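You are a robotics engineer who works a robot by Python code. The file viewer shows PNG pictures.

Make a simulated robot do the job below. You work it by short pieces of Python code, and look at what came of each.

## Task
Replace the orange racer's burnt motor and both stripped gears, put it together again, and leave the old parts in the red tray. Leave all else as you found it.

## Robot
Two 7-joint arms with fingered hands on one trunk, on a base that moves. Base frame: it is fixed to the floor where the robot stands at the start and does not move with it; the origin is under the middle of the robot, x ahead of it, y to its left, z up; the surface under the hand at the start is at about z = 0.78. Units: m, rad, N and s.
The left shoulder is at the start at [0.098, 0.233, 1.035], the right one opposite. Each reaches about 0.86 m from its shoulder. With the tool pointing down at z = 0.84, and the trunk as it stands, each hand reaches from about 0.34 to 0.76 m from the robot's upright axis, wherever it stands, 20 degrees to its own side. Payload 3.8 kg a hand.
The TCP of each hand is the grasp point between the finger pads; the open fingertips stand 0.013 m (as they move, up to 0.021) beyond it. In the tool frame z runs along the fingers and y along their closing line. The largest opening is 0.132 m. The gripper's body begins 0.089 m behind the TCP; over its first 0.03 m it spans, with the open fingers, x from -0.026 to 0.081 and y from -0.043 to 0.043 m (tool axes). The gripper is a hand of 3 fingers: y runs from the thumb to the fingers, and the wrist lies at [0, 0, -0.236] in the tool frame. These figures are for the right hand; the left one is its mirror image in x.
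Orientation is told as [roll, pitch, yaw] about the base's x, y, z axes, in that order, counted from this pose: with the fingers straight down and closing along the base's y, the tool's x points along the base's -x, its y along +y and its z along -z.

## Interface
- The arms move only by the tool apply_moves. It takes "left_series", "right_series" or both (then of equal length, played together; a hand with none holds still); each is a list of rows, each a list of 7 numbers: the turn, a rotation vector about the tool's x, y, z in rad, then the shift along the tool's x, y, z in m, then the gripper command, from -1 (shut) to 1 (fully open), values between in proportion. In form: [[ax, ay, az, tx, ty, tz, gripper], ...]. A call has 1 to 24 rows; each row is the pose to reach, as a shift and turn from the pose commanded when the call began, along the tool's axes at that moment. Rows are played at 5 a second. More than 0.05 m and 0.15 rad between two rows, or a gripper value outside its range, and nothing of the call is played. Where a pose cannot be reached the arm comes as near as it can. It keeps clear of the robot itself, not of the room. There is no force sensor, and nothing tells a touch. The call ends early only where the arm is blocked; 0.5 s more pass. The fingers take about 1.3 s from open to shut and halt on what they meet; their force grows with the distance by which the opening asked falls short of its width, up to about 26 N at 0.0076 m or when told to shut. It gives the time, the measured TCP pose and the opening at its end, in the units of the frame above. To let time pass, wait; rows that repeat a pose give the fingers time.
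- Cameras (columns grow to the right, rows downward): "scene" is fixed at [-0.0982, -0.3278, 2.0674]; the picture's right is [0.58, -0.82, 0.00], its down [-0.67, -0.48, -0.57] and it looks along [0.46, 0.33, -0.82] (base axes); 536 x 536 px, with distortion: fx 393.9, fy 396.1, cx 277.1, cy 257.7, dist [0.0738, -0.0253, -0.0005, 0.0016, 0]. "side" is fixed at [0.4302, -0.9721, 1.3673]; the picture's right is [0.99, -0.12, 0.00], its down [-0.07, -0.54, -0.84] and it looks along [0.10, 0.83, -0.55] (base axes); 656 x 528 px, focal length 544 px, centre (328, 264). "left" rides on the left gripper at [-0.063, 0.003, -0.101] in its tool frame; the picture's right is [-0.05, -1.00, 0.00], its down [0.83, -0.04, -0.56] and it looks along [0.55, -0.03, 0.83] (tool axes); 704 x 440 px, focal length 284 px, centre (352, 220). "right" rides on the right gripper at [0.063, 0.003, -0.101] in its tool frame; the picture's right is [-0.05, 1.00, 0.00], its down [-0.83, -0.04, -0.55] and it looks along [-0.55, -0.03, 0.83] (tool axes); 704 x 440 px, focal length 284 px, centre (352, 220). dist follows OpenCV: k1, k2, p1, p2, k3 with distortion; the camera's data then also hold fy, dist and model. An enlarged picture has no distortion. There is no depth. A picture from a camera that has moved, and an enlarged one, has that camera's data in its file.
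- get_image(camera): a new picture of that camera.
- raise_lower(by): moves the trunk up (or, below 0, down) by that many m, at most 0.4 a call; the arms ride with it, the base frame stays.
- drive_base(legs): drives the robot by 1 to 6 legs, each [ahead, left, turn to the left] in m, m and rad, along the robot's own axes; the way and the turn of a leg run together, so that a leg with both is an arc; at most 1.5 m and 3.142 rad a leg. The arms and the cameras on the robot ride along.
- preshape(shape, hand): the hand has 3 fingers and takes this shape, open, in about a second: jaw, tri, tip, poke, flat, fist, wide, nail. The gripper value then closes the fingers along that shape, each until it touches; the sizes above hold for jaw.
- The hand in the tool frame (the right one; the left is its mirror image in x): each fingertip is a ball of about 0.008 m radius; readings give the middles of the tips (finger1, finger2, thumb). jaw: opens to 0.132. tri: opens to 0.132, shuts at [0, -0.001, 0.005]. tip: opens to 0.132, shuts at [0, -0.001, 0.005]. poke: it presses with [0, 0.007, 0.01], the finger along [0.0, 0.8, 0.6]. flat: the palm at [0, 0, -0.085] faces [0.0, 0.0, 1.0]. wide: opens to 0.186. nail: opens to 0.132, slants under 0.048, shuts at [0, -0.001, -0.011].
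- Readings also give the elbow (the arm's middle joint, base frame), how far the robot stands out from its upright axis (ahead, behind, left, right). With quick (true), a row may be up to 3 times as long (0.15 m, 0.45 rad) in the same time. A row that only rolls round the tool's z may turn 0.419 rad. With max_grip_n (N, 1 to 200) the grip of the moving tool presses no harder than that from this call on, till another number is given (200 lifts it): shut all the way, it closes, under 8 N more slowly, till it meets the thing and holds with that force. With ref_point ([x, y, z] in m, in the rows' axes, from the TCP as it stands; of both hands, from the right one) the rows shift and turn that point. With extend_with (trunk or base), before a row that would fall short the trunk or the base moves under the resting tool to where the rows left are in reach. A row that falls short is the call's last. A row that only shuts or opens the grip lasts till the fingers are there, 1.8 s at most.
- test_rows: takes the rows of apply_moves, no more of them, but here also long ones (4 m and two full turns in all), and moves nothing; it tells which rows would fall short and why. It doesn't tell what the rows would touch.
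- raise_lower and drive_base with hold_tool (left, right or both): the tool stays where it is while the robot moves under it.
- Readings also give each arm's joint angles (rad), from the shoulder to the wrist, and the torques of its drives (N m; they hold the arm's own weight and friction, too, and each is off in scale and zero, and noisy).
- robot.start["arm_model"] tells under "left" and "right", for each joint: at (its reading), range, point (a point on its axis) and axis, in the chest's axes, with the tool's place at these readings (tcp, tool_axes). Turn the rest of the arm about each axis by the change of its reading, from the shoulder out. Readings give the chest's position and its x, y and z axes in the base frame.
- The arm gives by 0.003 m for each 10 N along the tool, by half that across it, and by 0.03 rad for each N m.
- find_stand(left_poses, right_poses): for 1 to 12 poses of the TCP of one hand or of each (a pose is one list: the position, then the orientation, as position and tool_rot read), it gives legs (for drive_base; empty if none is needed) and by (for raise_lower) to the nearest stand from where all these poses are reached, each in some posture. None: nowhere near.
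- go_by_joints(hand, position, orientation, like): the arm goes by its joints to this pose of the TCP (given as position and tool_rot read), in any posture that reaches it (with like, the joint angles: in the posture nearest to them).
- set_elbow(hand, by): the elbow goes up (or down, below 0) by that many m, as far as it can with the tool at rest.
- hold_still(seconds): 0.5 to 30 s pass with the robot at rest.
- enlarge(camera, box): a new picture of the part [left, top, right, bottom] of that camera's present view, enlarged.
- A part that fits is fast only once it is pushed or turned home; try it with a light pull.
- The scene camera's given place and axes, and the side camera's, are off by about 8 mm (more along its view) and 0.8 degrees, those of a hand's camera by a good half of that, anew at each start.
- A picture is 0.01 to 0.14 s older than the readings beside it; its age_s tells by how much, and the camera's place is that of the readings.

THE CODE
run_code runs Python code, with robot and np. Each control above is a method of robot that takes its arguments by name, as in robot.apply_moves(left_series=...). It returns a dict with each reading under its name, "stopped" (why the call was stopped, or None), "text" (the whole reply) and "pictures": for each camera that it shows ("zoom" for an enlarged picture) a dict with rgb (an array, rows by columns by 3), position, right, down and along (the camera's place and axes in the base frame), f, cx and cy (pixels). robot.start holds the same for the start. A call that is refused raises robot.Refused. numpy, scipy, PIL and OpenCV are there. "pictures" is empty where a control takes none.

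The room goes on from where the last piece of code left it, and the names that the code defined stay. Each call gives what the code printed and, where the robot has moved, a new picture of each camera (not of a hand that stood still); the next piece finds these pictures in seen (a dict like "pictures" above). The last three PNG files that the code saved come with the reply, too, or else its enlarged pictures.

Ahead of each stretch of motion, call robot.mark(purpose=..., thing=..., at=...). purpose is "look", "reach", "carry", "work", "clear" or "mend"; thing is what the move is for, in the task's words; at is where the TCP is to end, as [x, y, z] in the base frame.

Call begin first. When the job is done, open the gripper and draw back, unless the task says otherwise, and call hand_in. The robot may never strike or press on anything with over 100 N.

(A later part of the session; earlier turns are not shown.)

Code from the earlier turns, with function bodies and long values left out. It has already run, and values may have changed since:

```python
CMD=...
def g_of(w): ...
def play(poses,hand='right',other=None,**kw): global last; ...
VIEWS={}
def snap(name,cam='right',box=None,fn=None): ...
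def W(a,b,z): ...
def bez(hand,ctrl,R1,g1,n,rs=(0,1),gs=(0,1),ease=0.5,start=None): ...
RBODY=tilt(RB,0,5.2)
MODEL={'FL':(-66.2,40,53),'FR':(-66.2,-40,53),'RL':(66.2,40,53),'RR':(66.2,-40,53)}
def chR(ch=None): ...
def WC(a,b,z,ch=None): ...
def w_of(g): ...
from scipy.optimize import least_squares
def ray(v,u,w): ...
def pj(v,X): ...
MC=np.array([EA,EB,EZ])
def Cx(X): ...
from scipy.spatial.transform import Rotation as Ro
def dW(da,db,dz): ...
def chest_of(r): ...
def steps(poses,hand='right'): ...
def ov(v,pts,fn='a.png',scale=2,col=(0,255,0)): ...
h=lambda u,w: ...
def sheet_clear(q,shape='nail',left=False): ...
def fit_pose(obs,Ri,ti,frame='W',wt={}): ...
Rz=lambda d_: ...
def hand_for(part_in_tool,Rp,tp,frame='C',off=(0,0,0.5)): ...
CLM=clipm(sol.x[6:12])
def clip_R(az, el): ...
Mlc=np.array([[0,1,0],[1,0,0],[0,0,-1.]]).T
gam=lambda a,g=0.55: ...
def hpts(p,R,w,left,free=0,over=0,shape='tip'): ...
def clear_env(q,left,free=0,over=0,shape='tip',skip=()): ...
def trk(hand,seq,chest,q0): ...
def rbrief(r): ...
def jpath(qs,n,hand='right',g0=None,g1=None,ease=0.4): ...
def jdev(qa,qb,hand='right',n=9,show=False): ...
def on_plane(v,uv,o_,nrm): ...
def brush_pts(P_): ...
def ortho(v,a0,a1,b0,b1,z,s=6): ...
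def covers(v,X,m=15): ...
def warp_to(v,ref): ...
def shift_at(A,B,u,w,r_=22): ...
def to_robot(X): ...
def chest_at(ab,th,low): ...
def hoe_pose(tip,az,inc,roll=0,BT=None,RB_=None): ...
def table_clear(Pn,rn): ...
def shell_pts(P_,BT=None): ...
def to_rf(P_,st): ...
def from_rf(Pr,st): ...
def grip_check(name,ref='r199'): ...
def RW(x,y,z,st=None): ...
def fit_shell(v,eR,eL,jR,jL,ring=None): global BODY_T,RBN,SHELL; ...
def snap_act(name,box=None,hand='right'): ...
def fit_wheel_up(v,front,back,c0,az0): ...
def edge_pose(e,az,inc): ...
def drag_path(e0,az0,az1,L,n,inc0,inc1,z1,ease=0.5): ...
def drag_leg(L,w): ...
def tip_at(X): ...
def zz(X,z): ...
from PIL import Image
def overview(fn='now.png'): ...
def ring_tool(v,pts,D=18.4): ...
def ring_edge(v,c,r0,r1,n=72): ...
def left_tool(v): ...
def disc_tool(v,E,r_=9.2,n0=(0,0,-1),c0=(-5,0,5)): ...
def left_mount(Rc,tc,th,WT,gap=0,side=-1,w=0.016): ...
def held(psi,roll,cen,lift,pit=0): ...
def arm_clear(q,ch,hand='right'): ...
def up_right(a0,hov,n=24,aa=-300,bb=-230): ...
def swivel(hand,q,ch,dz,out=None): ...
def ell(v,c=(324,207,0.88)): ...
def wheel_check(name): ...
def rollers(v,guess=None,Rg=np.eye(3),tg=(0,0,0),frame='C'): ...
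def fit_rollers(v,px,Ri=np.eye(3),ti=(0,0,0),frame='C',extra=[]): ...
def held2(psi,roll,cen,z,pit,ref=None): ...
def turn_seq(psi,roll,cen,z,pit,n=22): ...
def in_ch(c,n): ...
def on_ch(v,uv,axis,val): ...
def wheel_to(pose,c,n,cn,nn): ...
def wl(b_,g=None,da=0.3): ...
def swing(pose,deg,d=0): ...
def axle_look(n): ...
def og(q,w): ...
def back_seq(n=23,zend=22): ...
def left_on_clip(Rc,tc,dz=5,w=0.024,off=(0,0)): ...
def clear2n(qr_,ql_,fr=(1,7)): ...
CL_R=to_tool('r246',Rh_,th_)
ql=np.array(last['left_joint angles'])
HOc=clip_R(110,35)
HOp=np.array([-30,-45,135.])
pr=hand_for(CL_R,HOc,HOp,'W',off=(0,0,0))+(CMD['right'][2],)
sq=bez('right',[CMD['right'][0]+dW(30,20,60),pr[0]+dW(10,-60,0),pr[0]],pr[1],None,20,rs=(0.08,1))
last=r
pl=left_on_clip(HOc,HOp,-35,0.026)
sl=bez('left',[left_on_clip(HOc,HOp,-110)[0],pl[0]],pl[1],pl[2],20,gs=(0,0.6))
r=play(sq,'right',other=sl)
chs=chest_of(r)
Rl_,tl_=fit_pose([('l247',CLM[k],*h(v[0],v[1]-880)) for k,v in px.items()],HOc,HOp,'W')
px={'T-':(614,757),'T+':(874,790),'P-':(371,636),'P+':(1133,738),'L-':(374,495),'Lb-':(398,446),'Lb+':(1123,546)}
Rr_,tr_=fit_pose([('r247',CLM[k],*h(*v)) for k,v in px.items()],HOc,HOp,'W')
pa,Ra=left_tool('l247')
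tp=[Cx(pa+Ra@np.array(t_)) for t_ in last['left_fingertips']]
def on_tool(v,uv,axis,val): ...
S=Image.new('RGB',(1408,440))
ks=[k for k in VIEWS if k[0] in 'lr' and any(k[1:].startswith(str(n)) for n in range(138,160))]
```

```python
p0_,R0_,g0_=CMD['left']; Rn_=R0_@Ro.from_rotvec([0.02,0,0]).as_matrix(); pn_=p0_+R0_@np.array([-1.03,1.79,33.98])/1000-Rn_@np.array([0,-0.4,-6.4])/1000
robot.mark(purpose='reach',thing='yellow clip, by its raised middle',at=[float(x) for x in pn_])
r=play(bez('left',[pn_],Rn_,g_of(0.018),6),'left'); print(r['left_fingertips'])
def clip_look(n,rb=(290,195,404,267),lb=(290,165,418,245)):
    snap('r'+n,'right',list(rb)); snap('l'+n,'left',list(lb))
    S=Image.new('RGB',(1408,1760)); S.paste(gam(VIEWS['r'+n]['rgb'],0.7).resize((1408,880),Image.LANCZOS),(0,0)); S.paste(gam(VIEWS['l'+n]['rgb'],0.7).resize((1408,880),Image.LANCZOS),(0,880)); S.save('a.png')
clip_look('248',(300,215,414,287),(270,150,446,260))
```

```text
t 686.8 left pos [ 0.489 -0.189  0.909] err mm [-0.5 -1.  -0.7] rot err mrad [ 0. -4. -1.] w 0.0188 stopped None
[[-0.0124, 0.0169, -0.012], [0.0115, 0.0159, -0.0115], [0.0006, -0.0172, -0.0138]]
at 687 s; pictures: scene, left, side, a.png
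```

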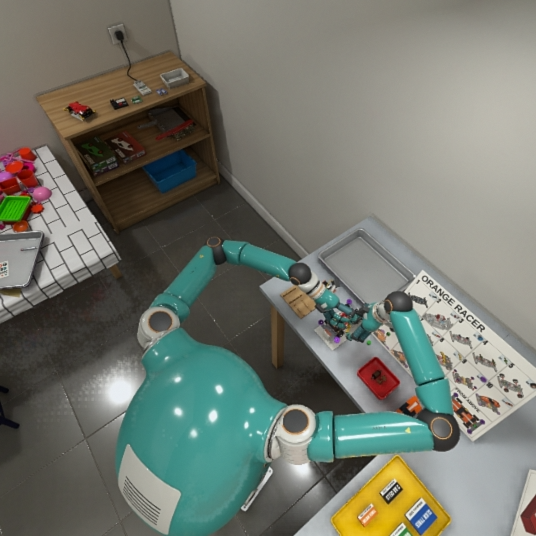

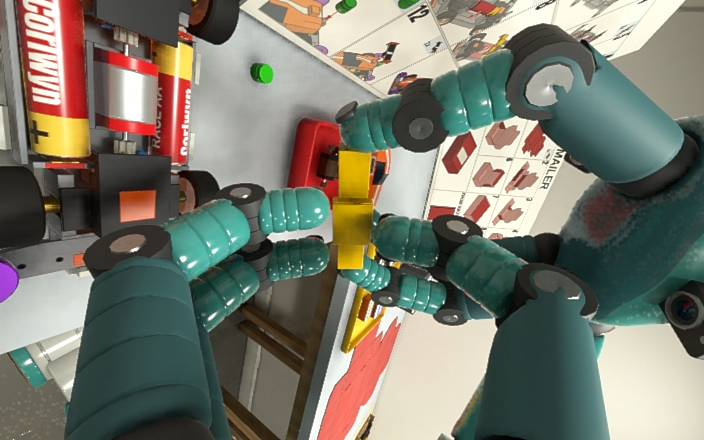

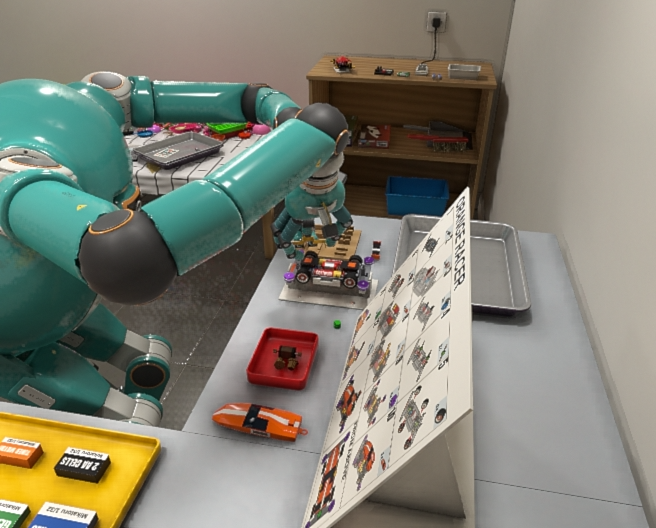

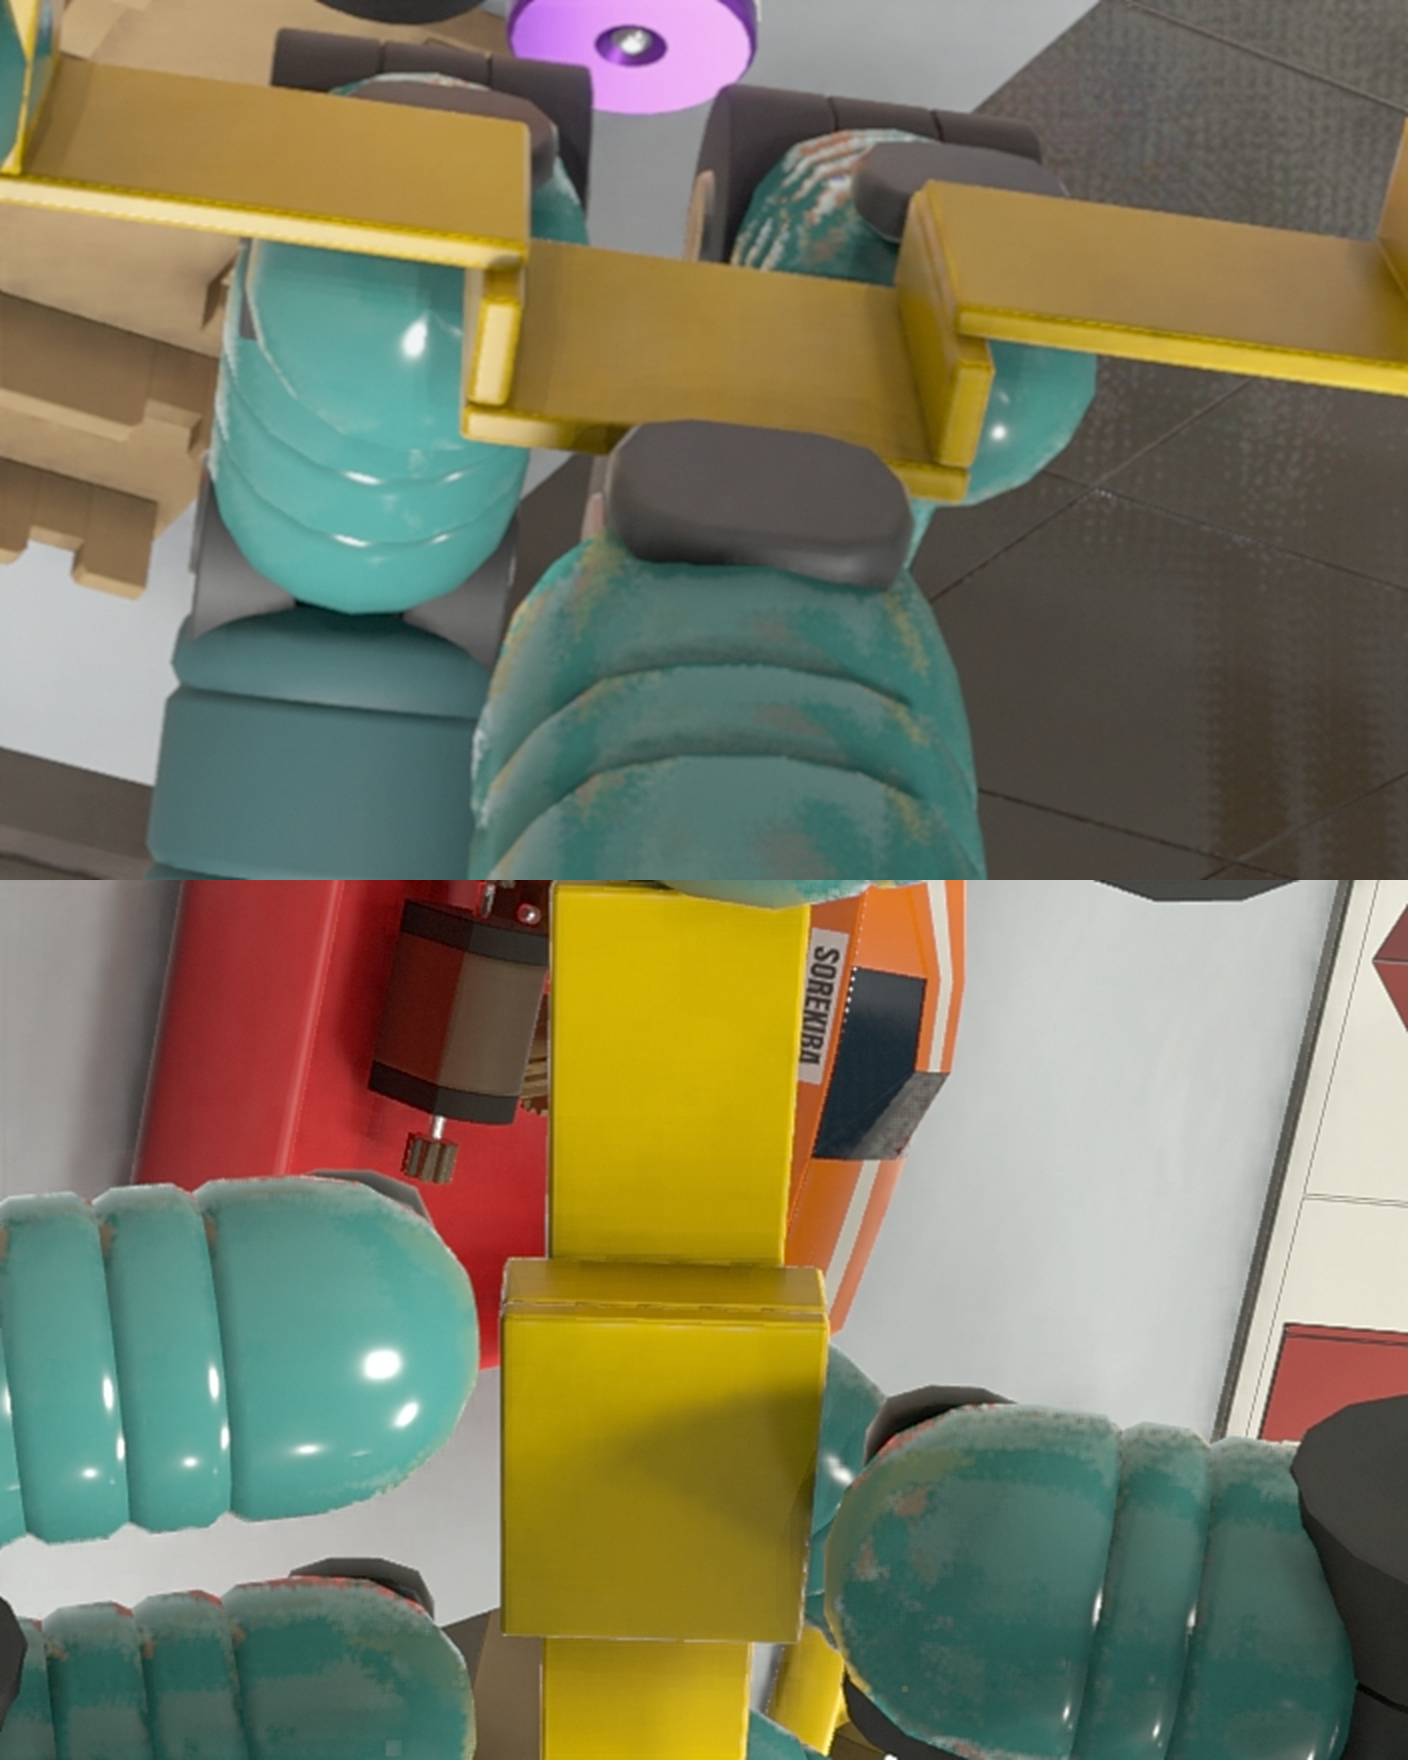

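```python
px={'Tb-':(502,1315),'T-':(830,1326),'Tb+':(500,1635),'T+':(798,1643),'Pb-':(552,884)}
def clip_in_left(v,px,Ri,ti,dy=880):
    Rl_,tl_=fit_pose([(v,CLM[k],*h(a[0],a[1]-dy)) for k,a in px.items()],Ri,ti,'W'); pa,Ra=left_tool(v); out=(Ra.T@MC.T@Rl_,Ra.T@(W(*tl_)-pa)*1000); print('clip in left tool',np.round(out[1],2),np.round(np.degrees(Ro.from_matrix(Mlc.T@out[0]).as_rotvec()),1)); return out
clip_in_left('l248',px,HOc,HOp)
p0_,R0_,g0_=CMD['left']
r=play([(p0_,R0_,g_of(0.004))],'left',max_grip_n=8); print(r['left_fingertips'],r['right_fingertips'])
clip_look('249',(300,215,414,287),(256,140,448,280))
```

```text
t [-28.64 -44.46 133.15] zyx [110.5  56.4   0.4] res [-1. -0.  0. -1. -1. -0.  1. -0.  1.  1.]
clip in left tool [-1.36 -1.1  -6.99] [0.1 0.4 0.6]
t 687.9 left pos [ 0.49  -0.189  0.91 ] err mm [-0.1 -0.8 -0.2] rot err mrad [ 0. -4. -1.] w 0.0098 stopped None
[[-0.0126, 0.0138, -0.0119], [0.0126, 0.0125, -0.011], [0.0008, -0.0134, -0.0115]] [[0.0124, 0.0251, 0.0046], [-0.0112, 0.0365, 0.0048], [0.0004, -0.0335, 0.004]]
at 688 s; pictures: scene, left, side, a.png
```

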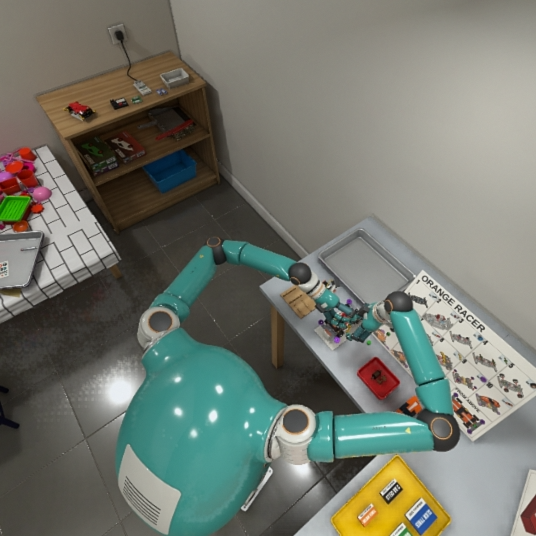

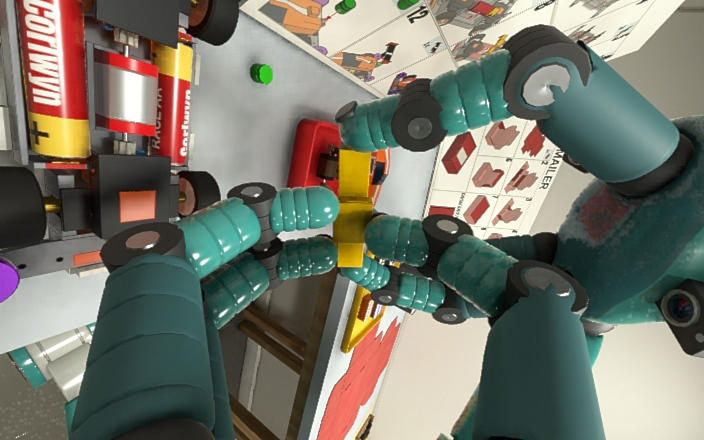

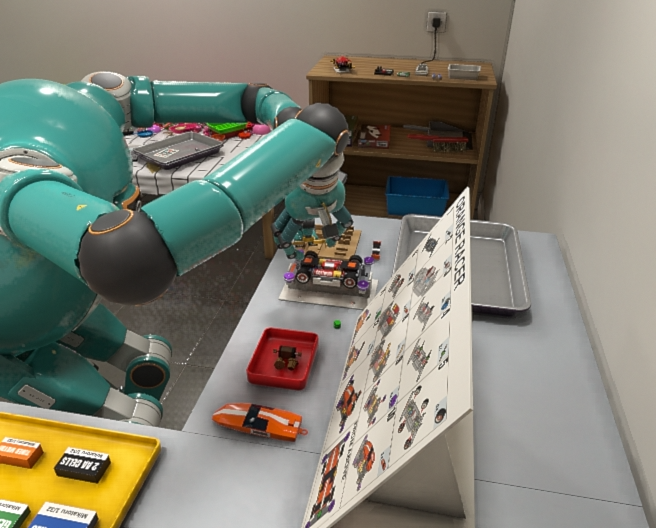

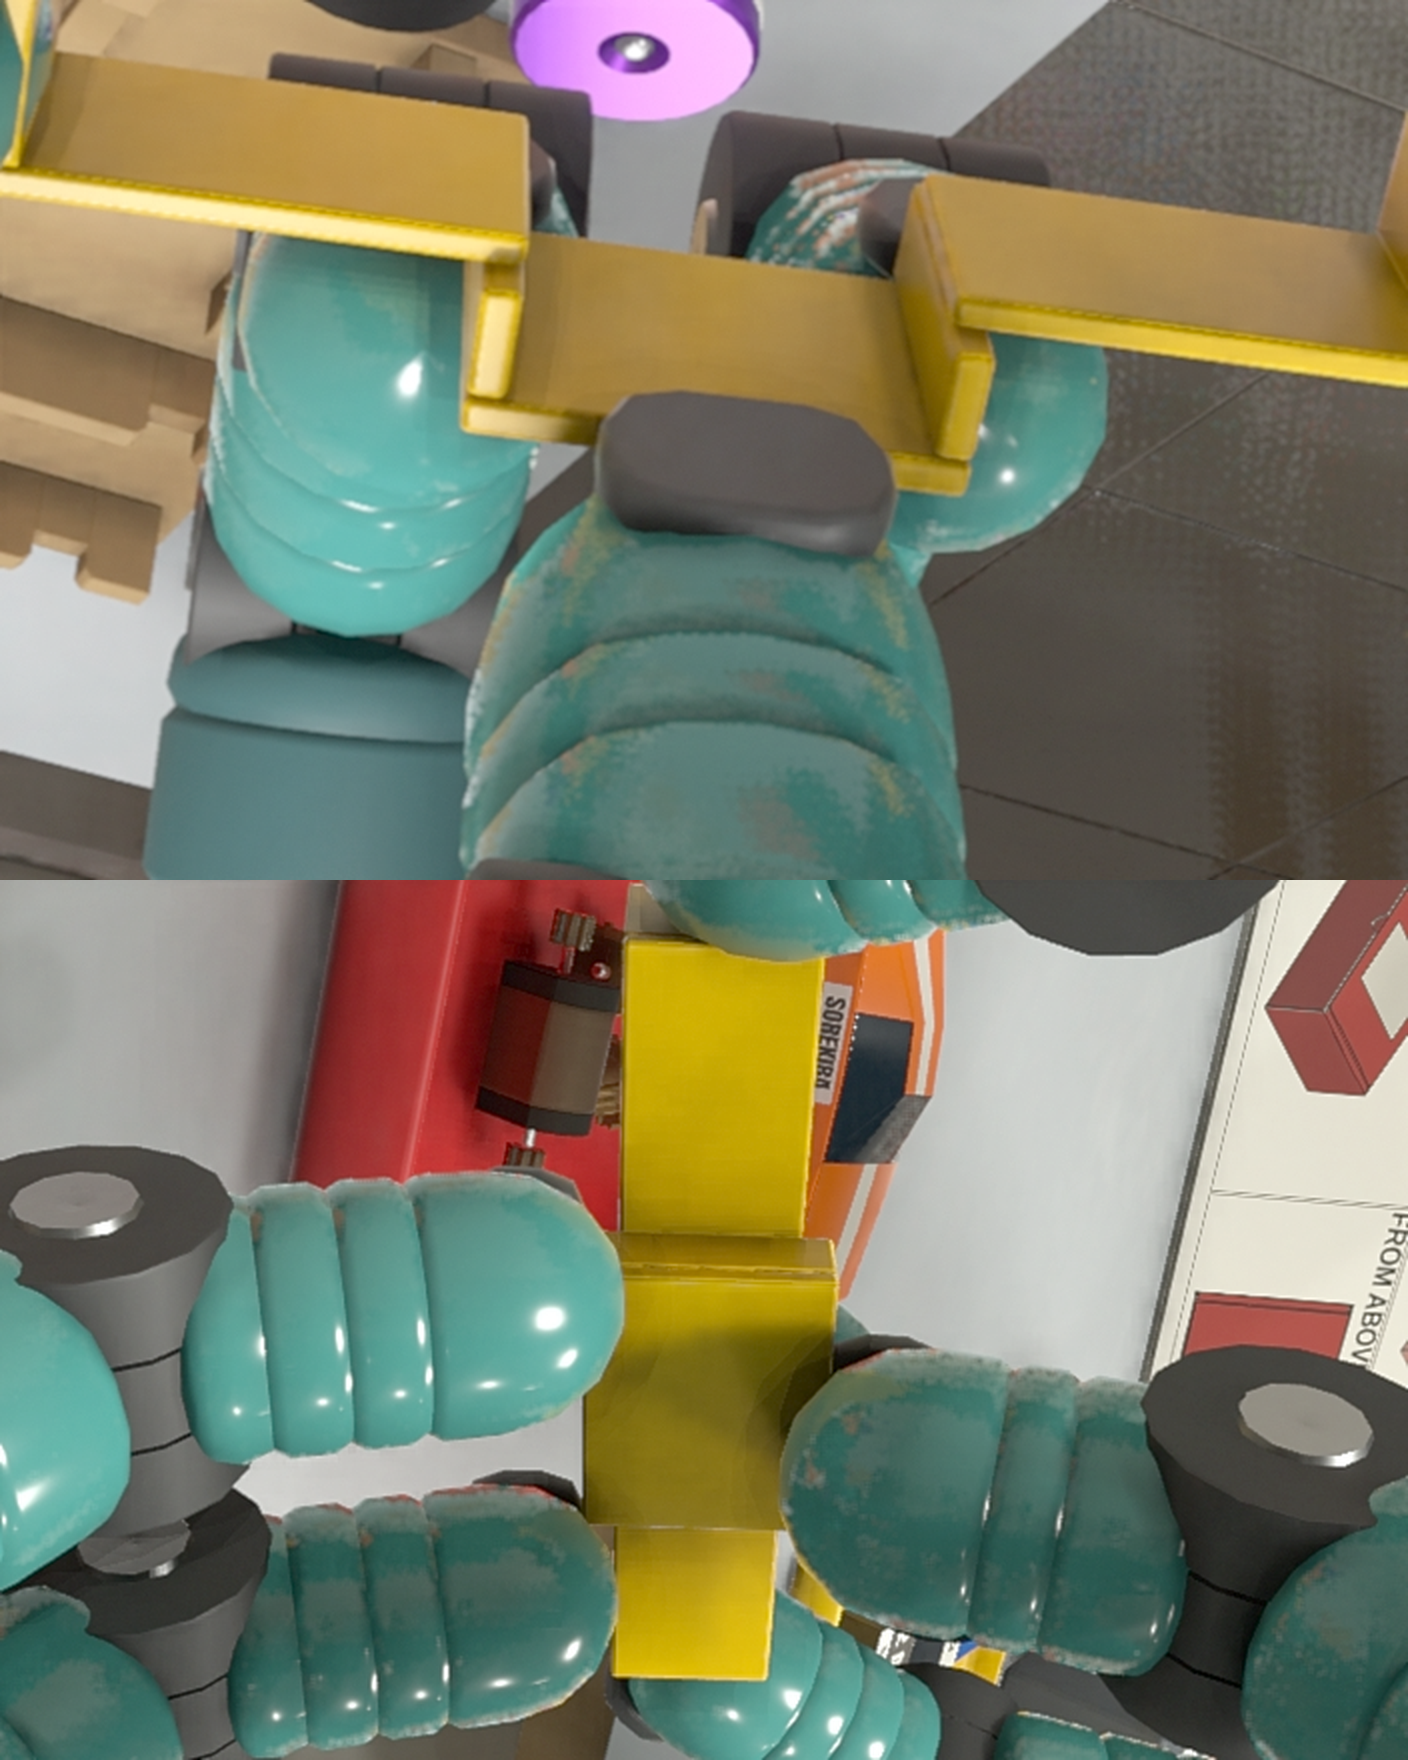

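```python
p0_,R0_,g0_=CMD['right']
robot.mark(purpose='clear',thing='yellow clip (right hand lets go)',at=[float(x) for x in p0_+dW(10,-70,10)])
r=play([(p0_,R0_,g_of(0.068))],'right'); print(r['left_fingertips'],r['left_grip_width'])
clip_look('250',(280,190,440,290),(256,140,448,280))
```

```text
t 689.2 right pos [ 0.493 -0.201  0.911] err mm [-0.5  1.4 -0.8] rot err mrad [-2.  4. -1.] w 0.0673 stopped None
[[-0.0126, 0.0138, -0.0119], [0.0116, 0.0118, -0.0106], [0.0008, -0.0134, -0.0115]] 0.0092
at 689 s; pictures: scene, right, side, a.png
```

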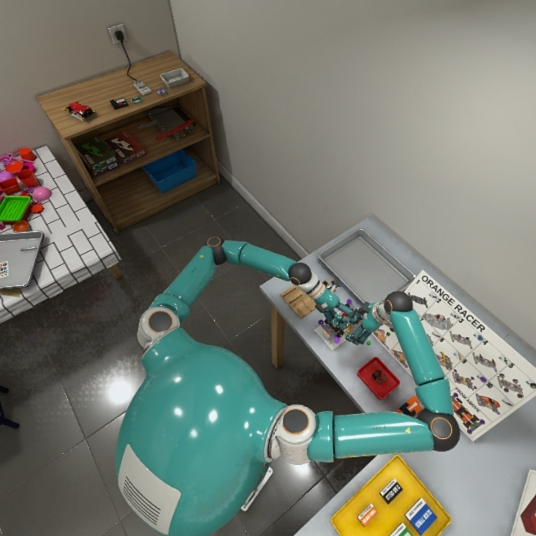

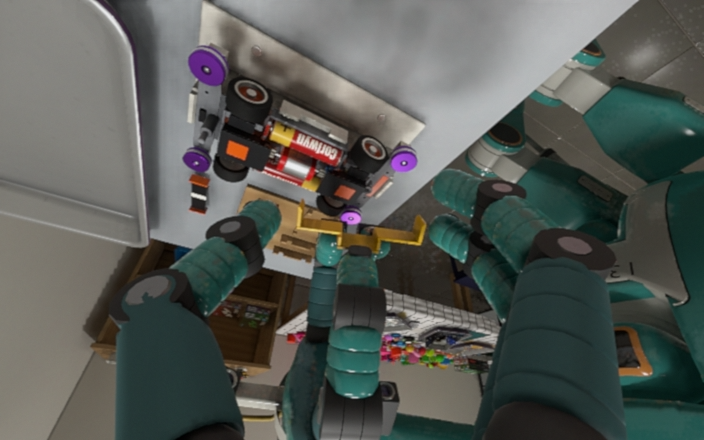

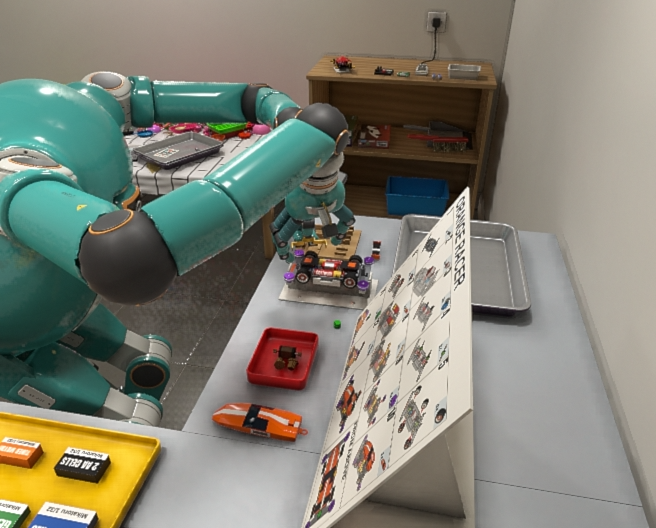

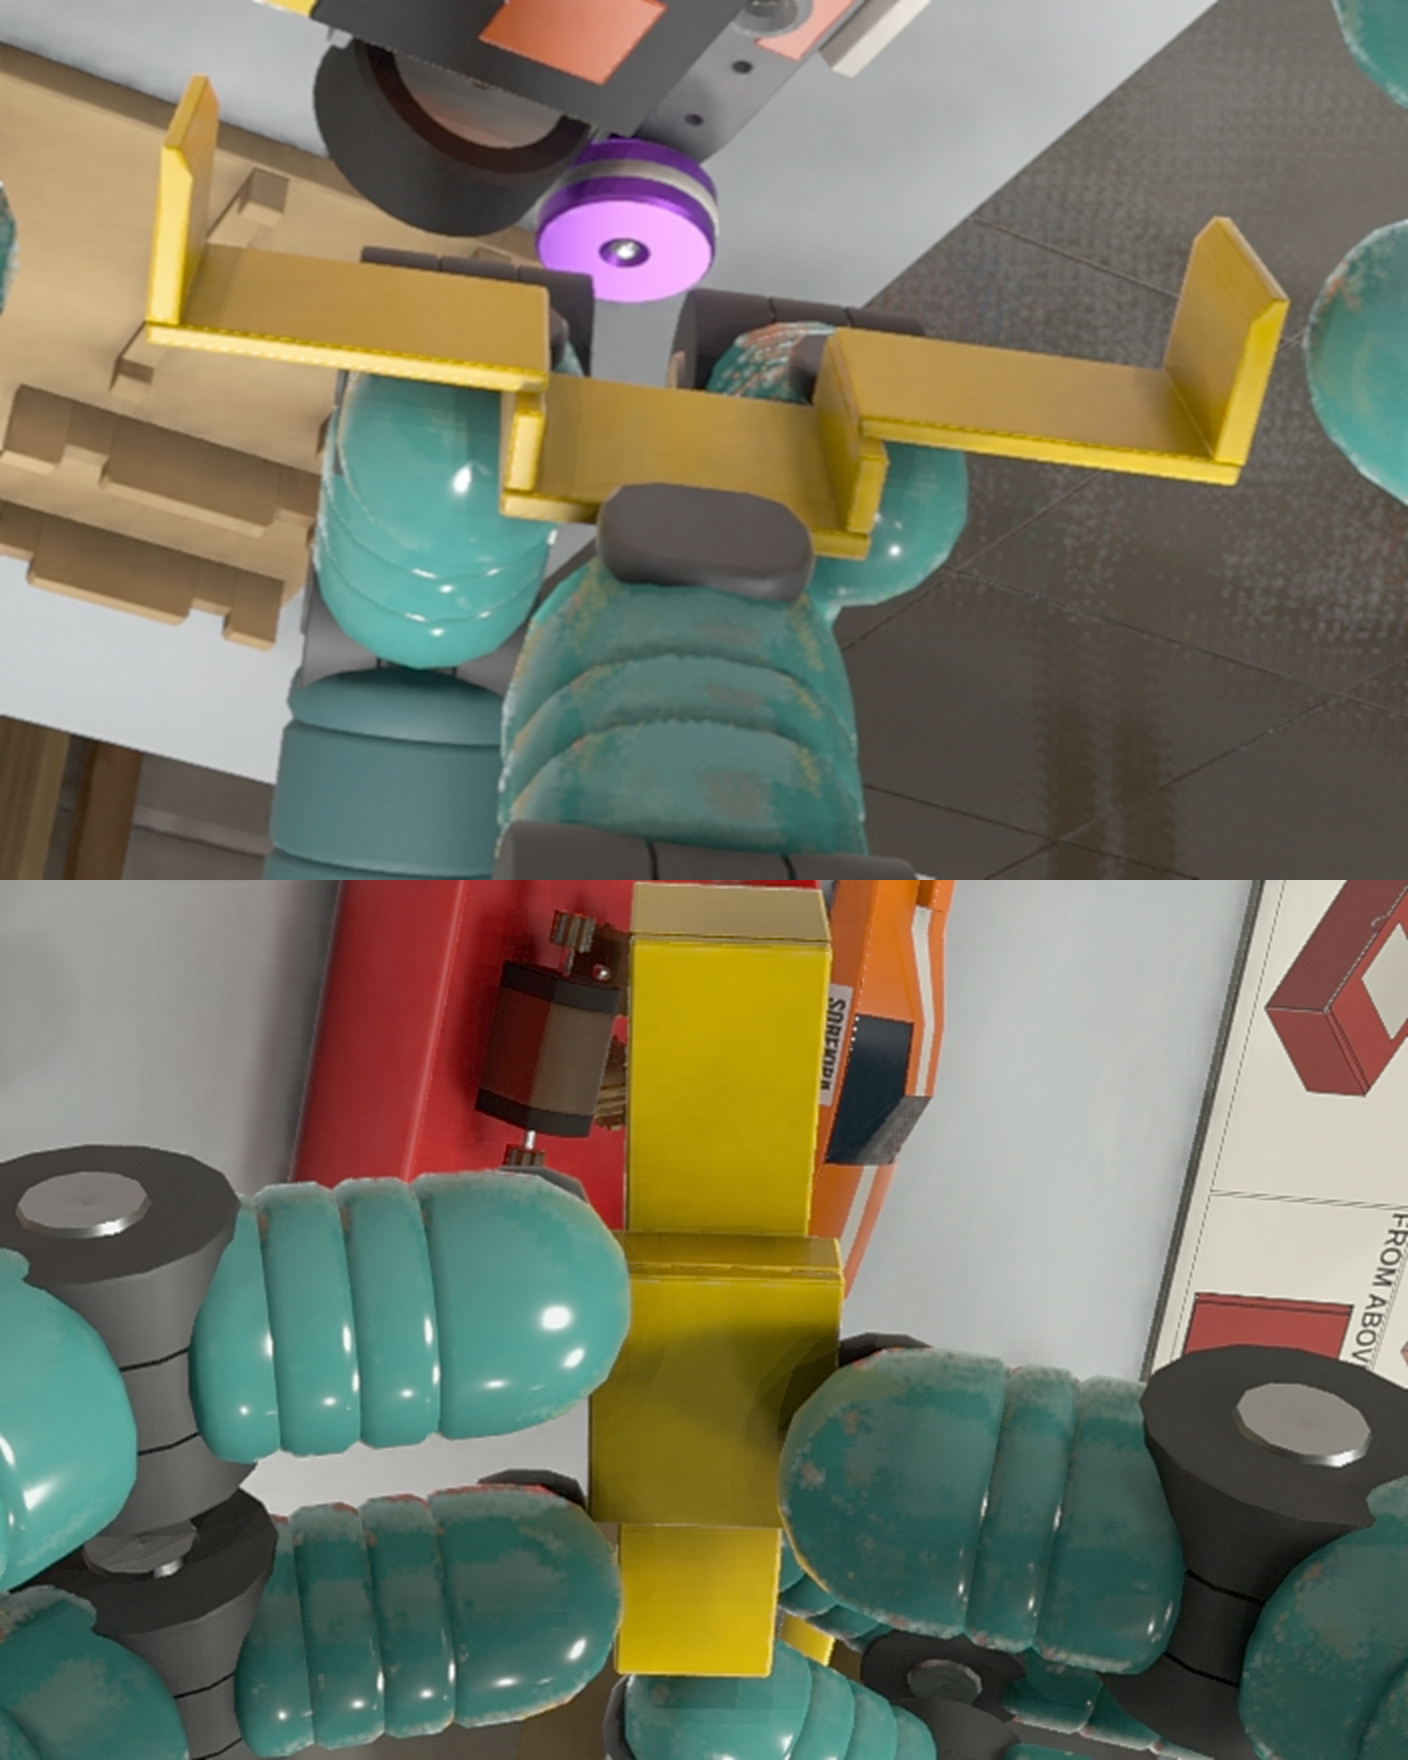

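```python
px={'T-':(841,1281),'Tb+':(589,1521),'Pb-':(629,946),'P-':(832,953),'Pb+':(618,1673),'P+':(769,1677),'Lb-':(634,884),'L-':(822,889)}
CL_L=clip_in_left('l250',px,HOc,HOp)
px={'T-':(501,517),'T+':(866,560),'P-':(146,341),'P+':(1238,486),'L-':(163,149),'L+':(1288,301),'Lb-':(193,75),'Lb+':(1226,218)}
Rr_,tr_=fit_pose([('r250',CLM[k],*h(*v)) for k,v in px.items()],HOc,HOp,'W'); print(np.round(np.degrees(Ro.from_matrix(Mlc.T@left_tool('l250')[1].T@MC.T@Rr_).as_rotvec()),1))
def left_for(Rc,tc,w=None):
    Rh=chR()@Rc@CL_L[0].T; return (WC(*tc)-Rh@CL_L[1]/1000,Rh,CMD['left'][2] if w is None else g_of(w))
qr=np.array(last['right_joint angles']); ql=np.array(last['left_joint angles'])
hovL=left_for(Rz(180),(0,0,64+22)); n=22
sl=[tuple(CMD['left'])]*4+bez('left',[hovL[0]+dW(0,0,45),hovL[0]],hovL[1],None,n-4,rs=(0,0.85))
hovB=(W(-40,-334,75),RBODY,g_of(0.058))
sr=bez('right',[CMD['right'][0]+dW(*(-HOc[:,2]*70-HOc[:,0]*35)),W(-25,-250,130),W(-40,-334,120),hovB[0]],hovB[1],hovB[2],n,rs=(0.12,1),gs=(0.5,1))
clp=np.array(list(CLM.values()))
def clip_gap(a,b):
    Pn,rn=hpts(a[0],a[1],w_of(a[2]),False); P=np.array([Cx(b[0]+b[1]@(CL_L[1]+CL_L[0]@x)/1000) for x in clp]); return round(float((np.linalg.norm(Pn[:,None]-P[None],axis=2)-rn[:,None]).min()),1)
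print([clear2n(a,b,(0,0))[0] for a,b in zip(sr,sl)][:10],[clip_gap(a,b) for a,b in zip(sr,sl)][:10])
print(steps(sr),steps(sl,'left'),trk('right',sr,chs,qr),trk('left',sl,chs,ql),min(sheet_clear(s,'tip') for s in sr),min(clear_env(s,False)[0][1] for s in sr),min(sheet_clear(s,'nail',True) for s in sl))
```

```text
t [-27.96 -46.41 132.6 ] zyx [110.7  57.1   0.3] res [ 2.  1. -1.  1.  1. -1. -2. -1. -0. -1.  1. -0.  1. -0. -1.  1.]
clip in left tool [-0.93 -1.46 -5.04] [-0.2  1.   0.6]
t [-28.6  -46.5  135.15] zyx [109.8  56.7  -0.1] res [-1. -0.  0.  1. -0.  3. -2.  1.  1. -2. -0. -1.  1. -1.  1. -1.]
[0.1 0.6 0.2]
[25.7, 31.6, 40.6, 50.2, 59.8, 71.0, 83.6, 97.3, 111.9, 127.2] [5.3, 7.6, 15.3, 25.5, 35.2, 46.6, 59.6, 74.0, 89.6, 106.1]
(np.float64(0.01685384712207071), np.float64(0.1118352125112804)) (np.float64(0.0057038062994038494), np.float64(0.09991586550301419)) (array([ 1.639,  2.042, -1.182,  1.975,  1.919, -1.47 , -0.907]), 0.43, 0.0, array([-386., -213.,  249.]), array([-267., -495.,  353.]), array([ -19., -334.,  310.])) (array([ 2.299,  0.219, -1.384,  0.928, -1.384,  1.6  ,  0.888]), 0.4, 0.0, array([-526.,  235.,  261.]), array([-206.,  214.,  306.]), array([  3.,   0., 317.])) 78.0 48.9 95.6
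at 689 s; pictures: none, as the robot has not moved
```

```python
robot.mark(purpose='carry',thing='yellow clip onto the motor and batteries',at=[float(x) for x in left_for(Rz(180),(0,0,64))[0]])
hovL=left_for(Rz(180),(0,0,64+14)); sl=[tuple(CMD['left'])]*4+bez('left',[hovL[0]+dW(0,0,50),hovL[0]],hovL[1],None,n-4,rs=(0,0.8))
print([int(min(Cx(b[0]+b[1]@(CL_L[1]+CL_L[0]@x)/1000)[2] for x in clp)) for b in sl])
r=play(sl,'left',other=sr); chs=chest_of(r); rbrief(r); print(r['left_fingertips'])
snap('l251','left',[256,120,448,280]); snap('s251','side',[285,232,375,302])
gam(VIEWS['l251']['rgb'],0.7).resize((1408,880),Image.LANCZOS).save('a.png'); gam(VIEWS['s251']['rgb'],0.7).resize((1312,1056),Image.LANCZOS).save('b.png')
```

```text
[119, 119, 119, 119, 117, 115, 113, 111, 109, 106, 103, 100, 96, 92, 87, 83, 79, 75, 71, 67, 63, 61]
t 694.1 left pos [ 0.531 -0.153  0.853] err mm [ 1.5 -2.2 -0.2] rot err mrad [ 4. -4. -3.] w 0.0092 stopped None
t 694.1 stopped None robot [-551.7  -14.8   17.5] out [0.595, 0.283, 0.31, 0.614] trunk [-0.329, 0.152] chest [0.054, -0.0014, 1.0287] [ 0.86   0.001 -0.511]
  right [ -39.4 -334.5   75. ] elbow [-265.8 -494.4  351.9] q [1.595, 2.044, -1.129, 1.974, 1.923, -1.475, -0.906] w 0.0573
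  left [ 0.5 -2.  72.8] elbow [-205.8  214.5  297.4] q [2.302, 0.22, -1.401, 0.935, -1.377, 1.585, 0.89] w 0.0092
[[-0.0126, 0.0138, -0.0119], [0.0116, 0.0118, -0.0106], [0.0008, -0.0134, -0.0115]]
at 694 s; pictures: scene, right, left, side, a.png, b.png
```

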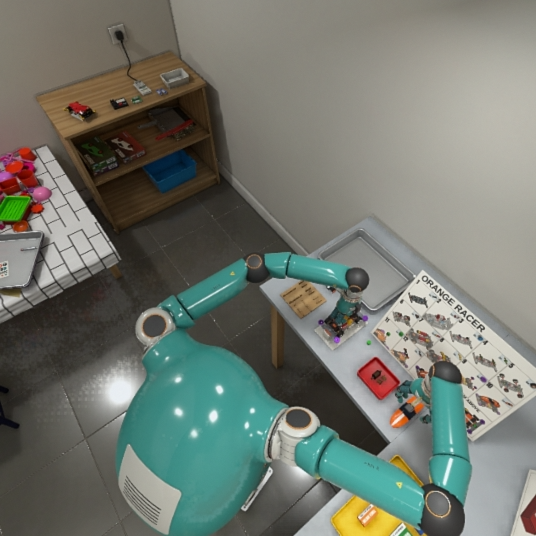

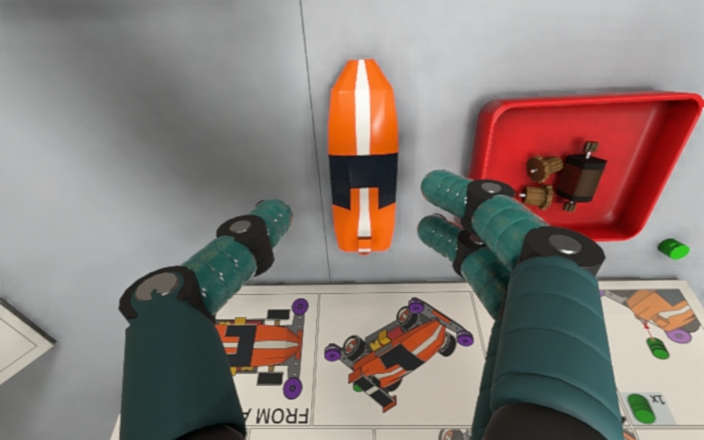

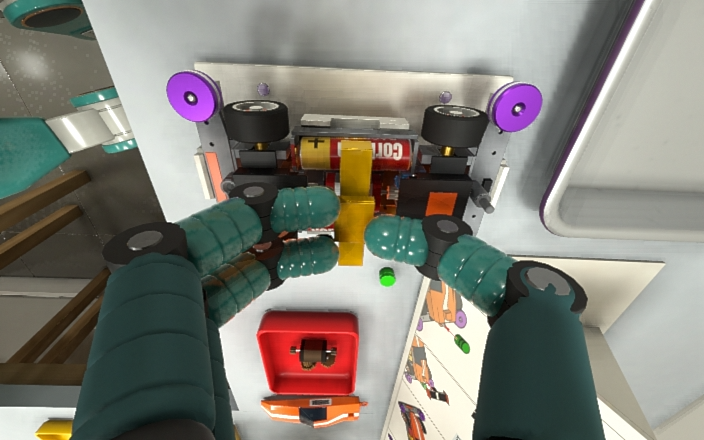

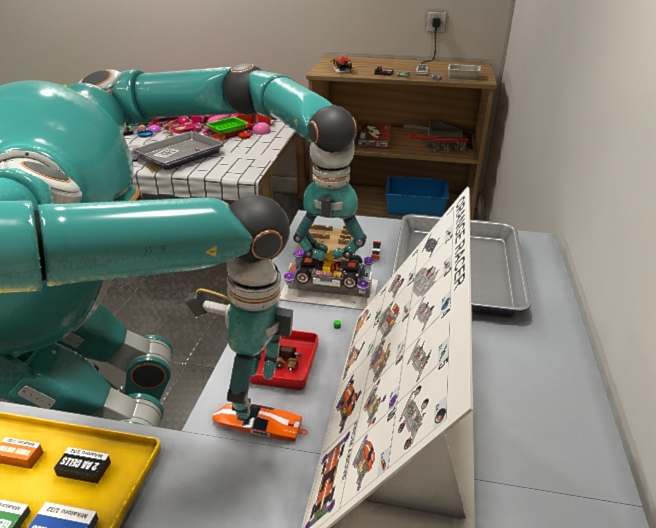

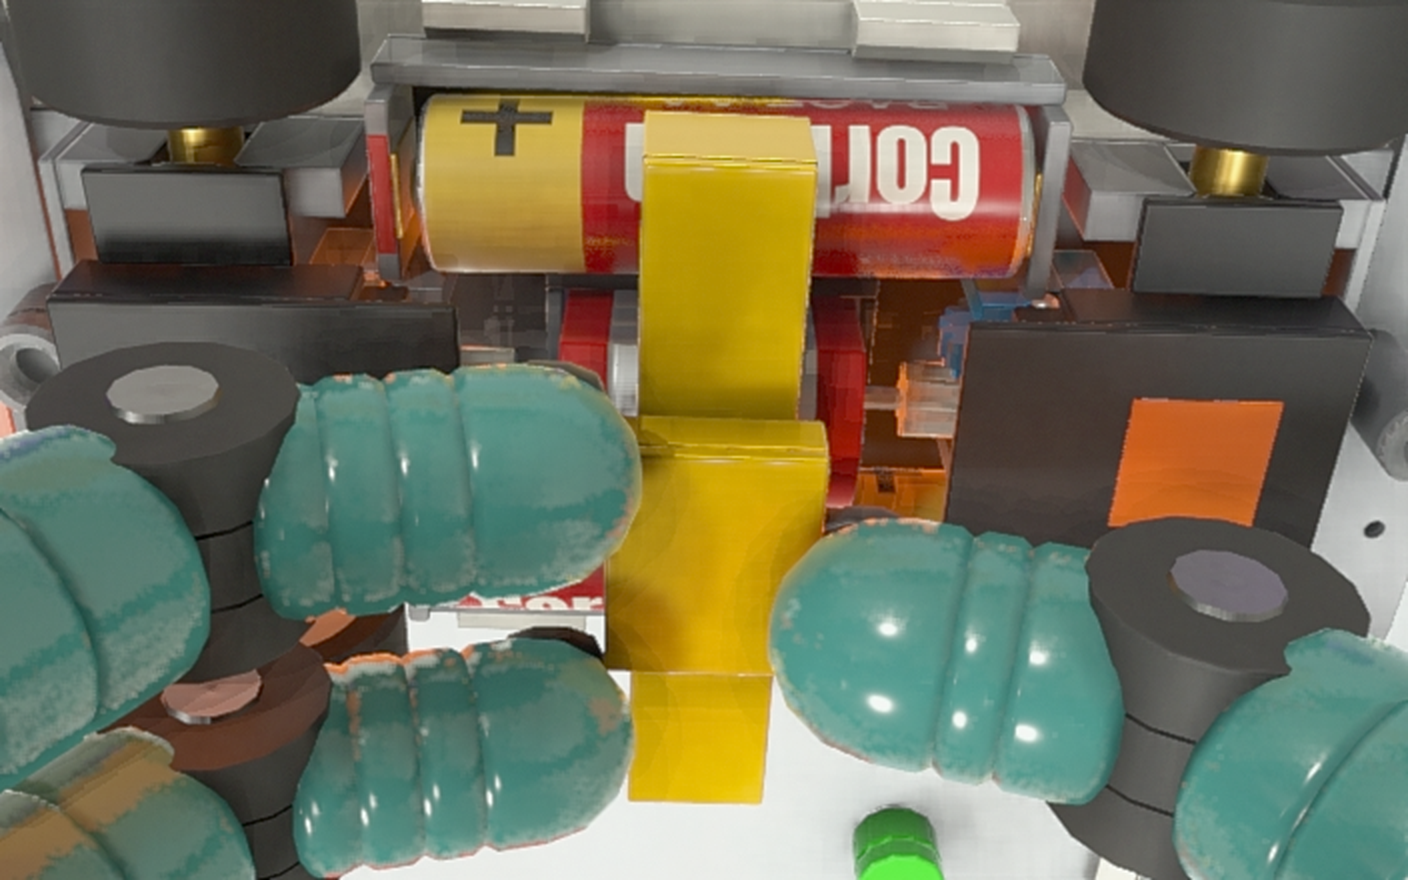

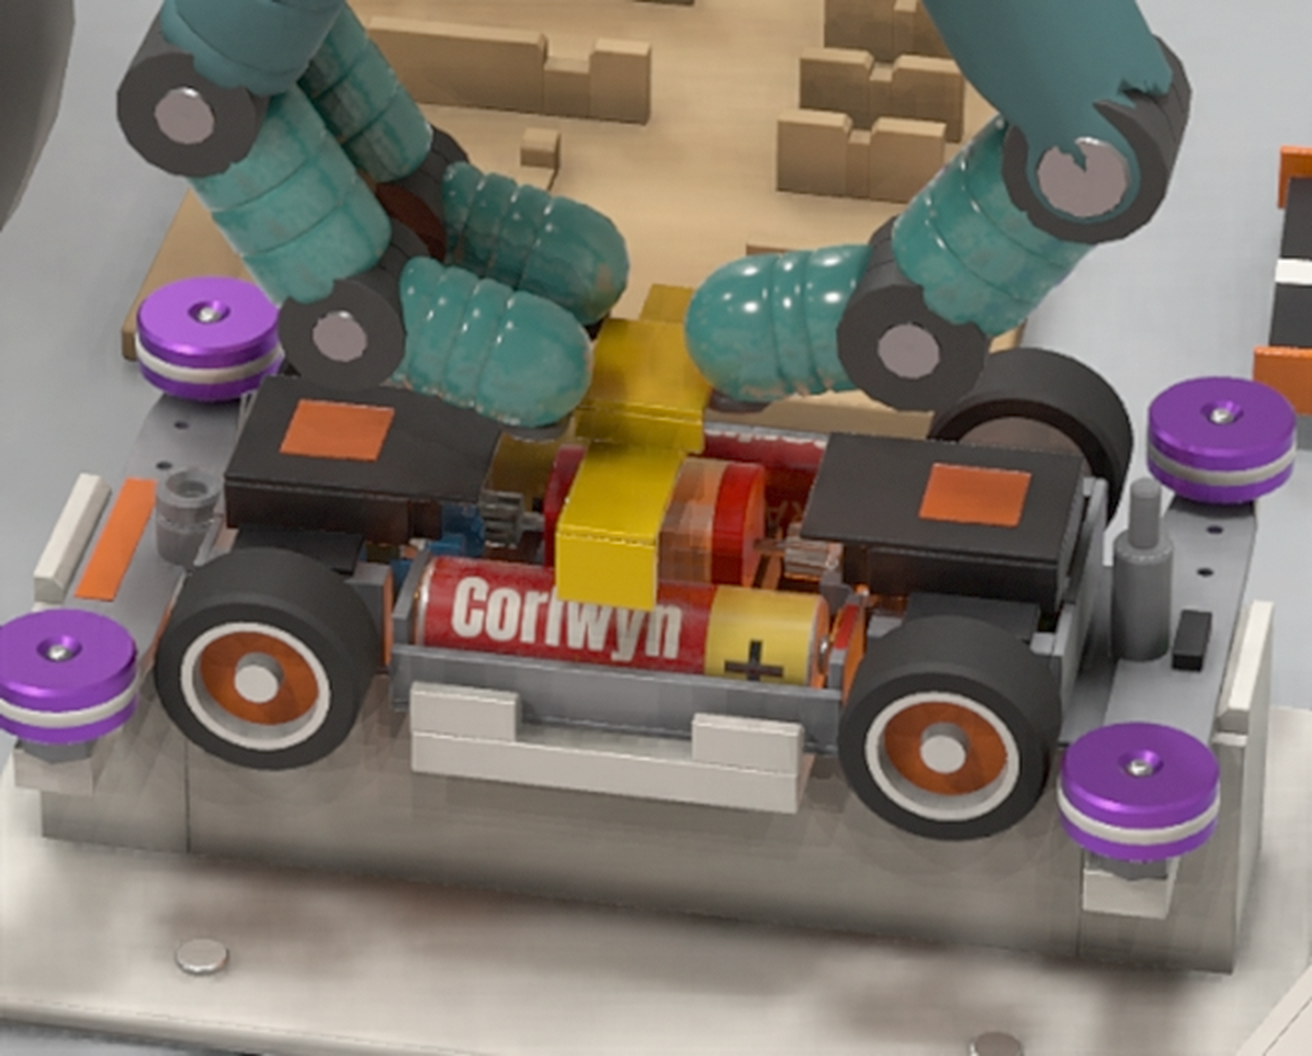

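```python
snap('l251f','left'); rollers('l251f')
obs=[('l251',CLM[k],*h(*v)) for k,v in {'T-':(829,462),'Tb+':(607,670),'Pb-':(644,165),'P-':(818,171),'Pb+':(628,801),'P+':(762,803),'Lb-':(648,110),'L-':(810,117)}.items()]
Rl_,tl_=fit_pose(obs,Rz(180),(0,0,78),'C')
obs_s=[('s251',CLM[k],*h(*v)) for k,v in {'Lb+':(556,600),'L+':(655,607),'Pb+':(556,533),'P+':(657,540),'Pb-':(655,283)}.items()]
for v,X,u,w in obs_s: print(np.round(pj(v,WC(*(tl_+Rl_@X)))[0]-[u,w],1))
for k,uv in {'FL':(209,313),'FR':(58,650),'RL':(1221,414),'RR':(1139,767)}.items(): print(k,np.round(pj('s251',WC(*MODEL[k]))[0]-h(*uv),1))
```

```text
t [-0.25 -0.81 77.18] zyx [179.4  -0.5  -0.4] res [ 1. -0. -2.  0.  0. -0.  0.  0.  1. -1.  0.  0.  0.  0. -1.  0.]
[-0.2  1.8]
[-2.5  4. ]
[-0.1 -2.6]
[-3.  -0.5]
[-3. -0.]
FL [-0.1 -0.5]
FR [-0.5 -0.9]
RL [0.5 0.3]
RR [-0.5 -0.8]
at 694 s; pictures: a.png
```

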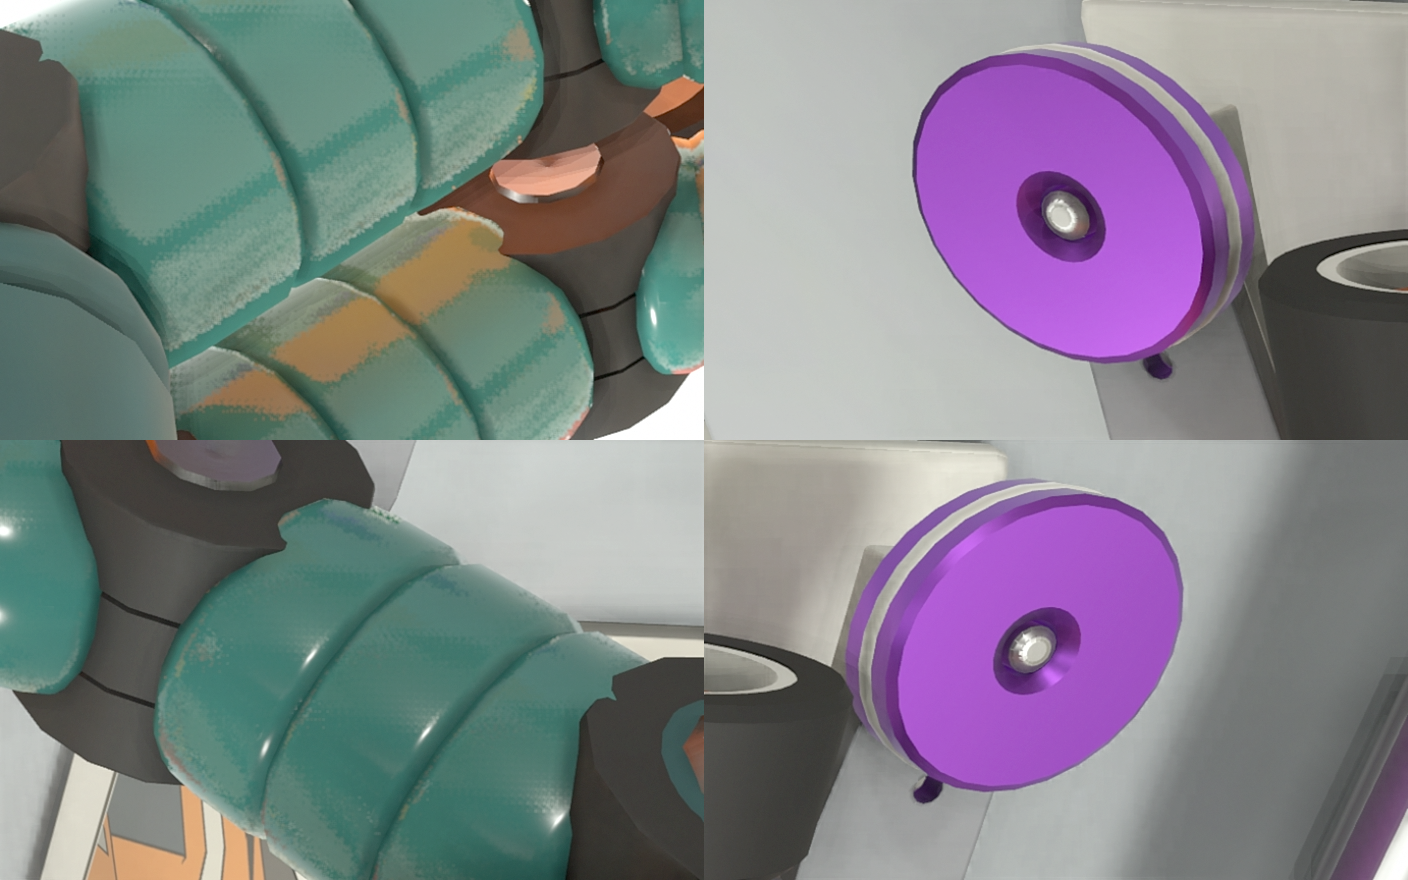

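```python
obc=[('l251fFL',MODEL['FL'],1061-704,216),('l251fRL',MODEL['RL'],1037-704,650-440),('l251',MODEL['cRFl'],*h(972,325)),('l251',MODEL['cRRl'],*h(1370,336)),('l251',(-20.4,11.8,62.7),*h(457,308)),('l251',(-52,11.8,62.7),*h(50,300))]
Rq,tq_=fit_pose(obc,np.eye(3),(0,0,0),'C')
def fit_shift(obs,R=np.eye(3),t0=(0,0,0)):
    s=least_squares(lambda x:np.concatenate([pj(v,WC(*(x+R@np.array(X,float))))[0]-[a,b] for v,X,a,b in obs]),np.array(t0,float)); print('shift',np.round(s.x,2),np.round(s.fun)); return s.x
sh=fit_shift(obc)
print('clip rel. chassis',np.round(Rq.T@(tl_-tq_),2),np.round(Ro.from_matrix(Rq.T@Rl_).as_euler('ZYX',degrees=True),1),np.round(tl_-sh,2))
# original seat of the clip, from the pictures of the strip-down
ov('r36',[WC(*(np.array([0,0,64])+CLM[k])) for k in ('T-','T+','Tb-','Tb+','P-','P+','Pb-','Pb+')]+[WC(-20.4,11.8,62.7),WC(-20.4,-11.8,62.7)],'a.png')
```

```text
t [-0.45  2.16 -3.21] zyx [0.1 0.  2.2] res [-0. -0. -0. -0.  0.  0. -0.  1. -1.  1.  1. -1.]
shift [-0.46  0.09 -1.87] [ 1. -3. -1.  2.  1.  1.  2.  2. -2.  1. -2. -1.]
clip rel. chassis [ 0.13  0.12 80.44] [179.2  -0.4   1.8] [ 0.21 -0.9  79.04]
at 694 s; pictures: a.png
```

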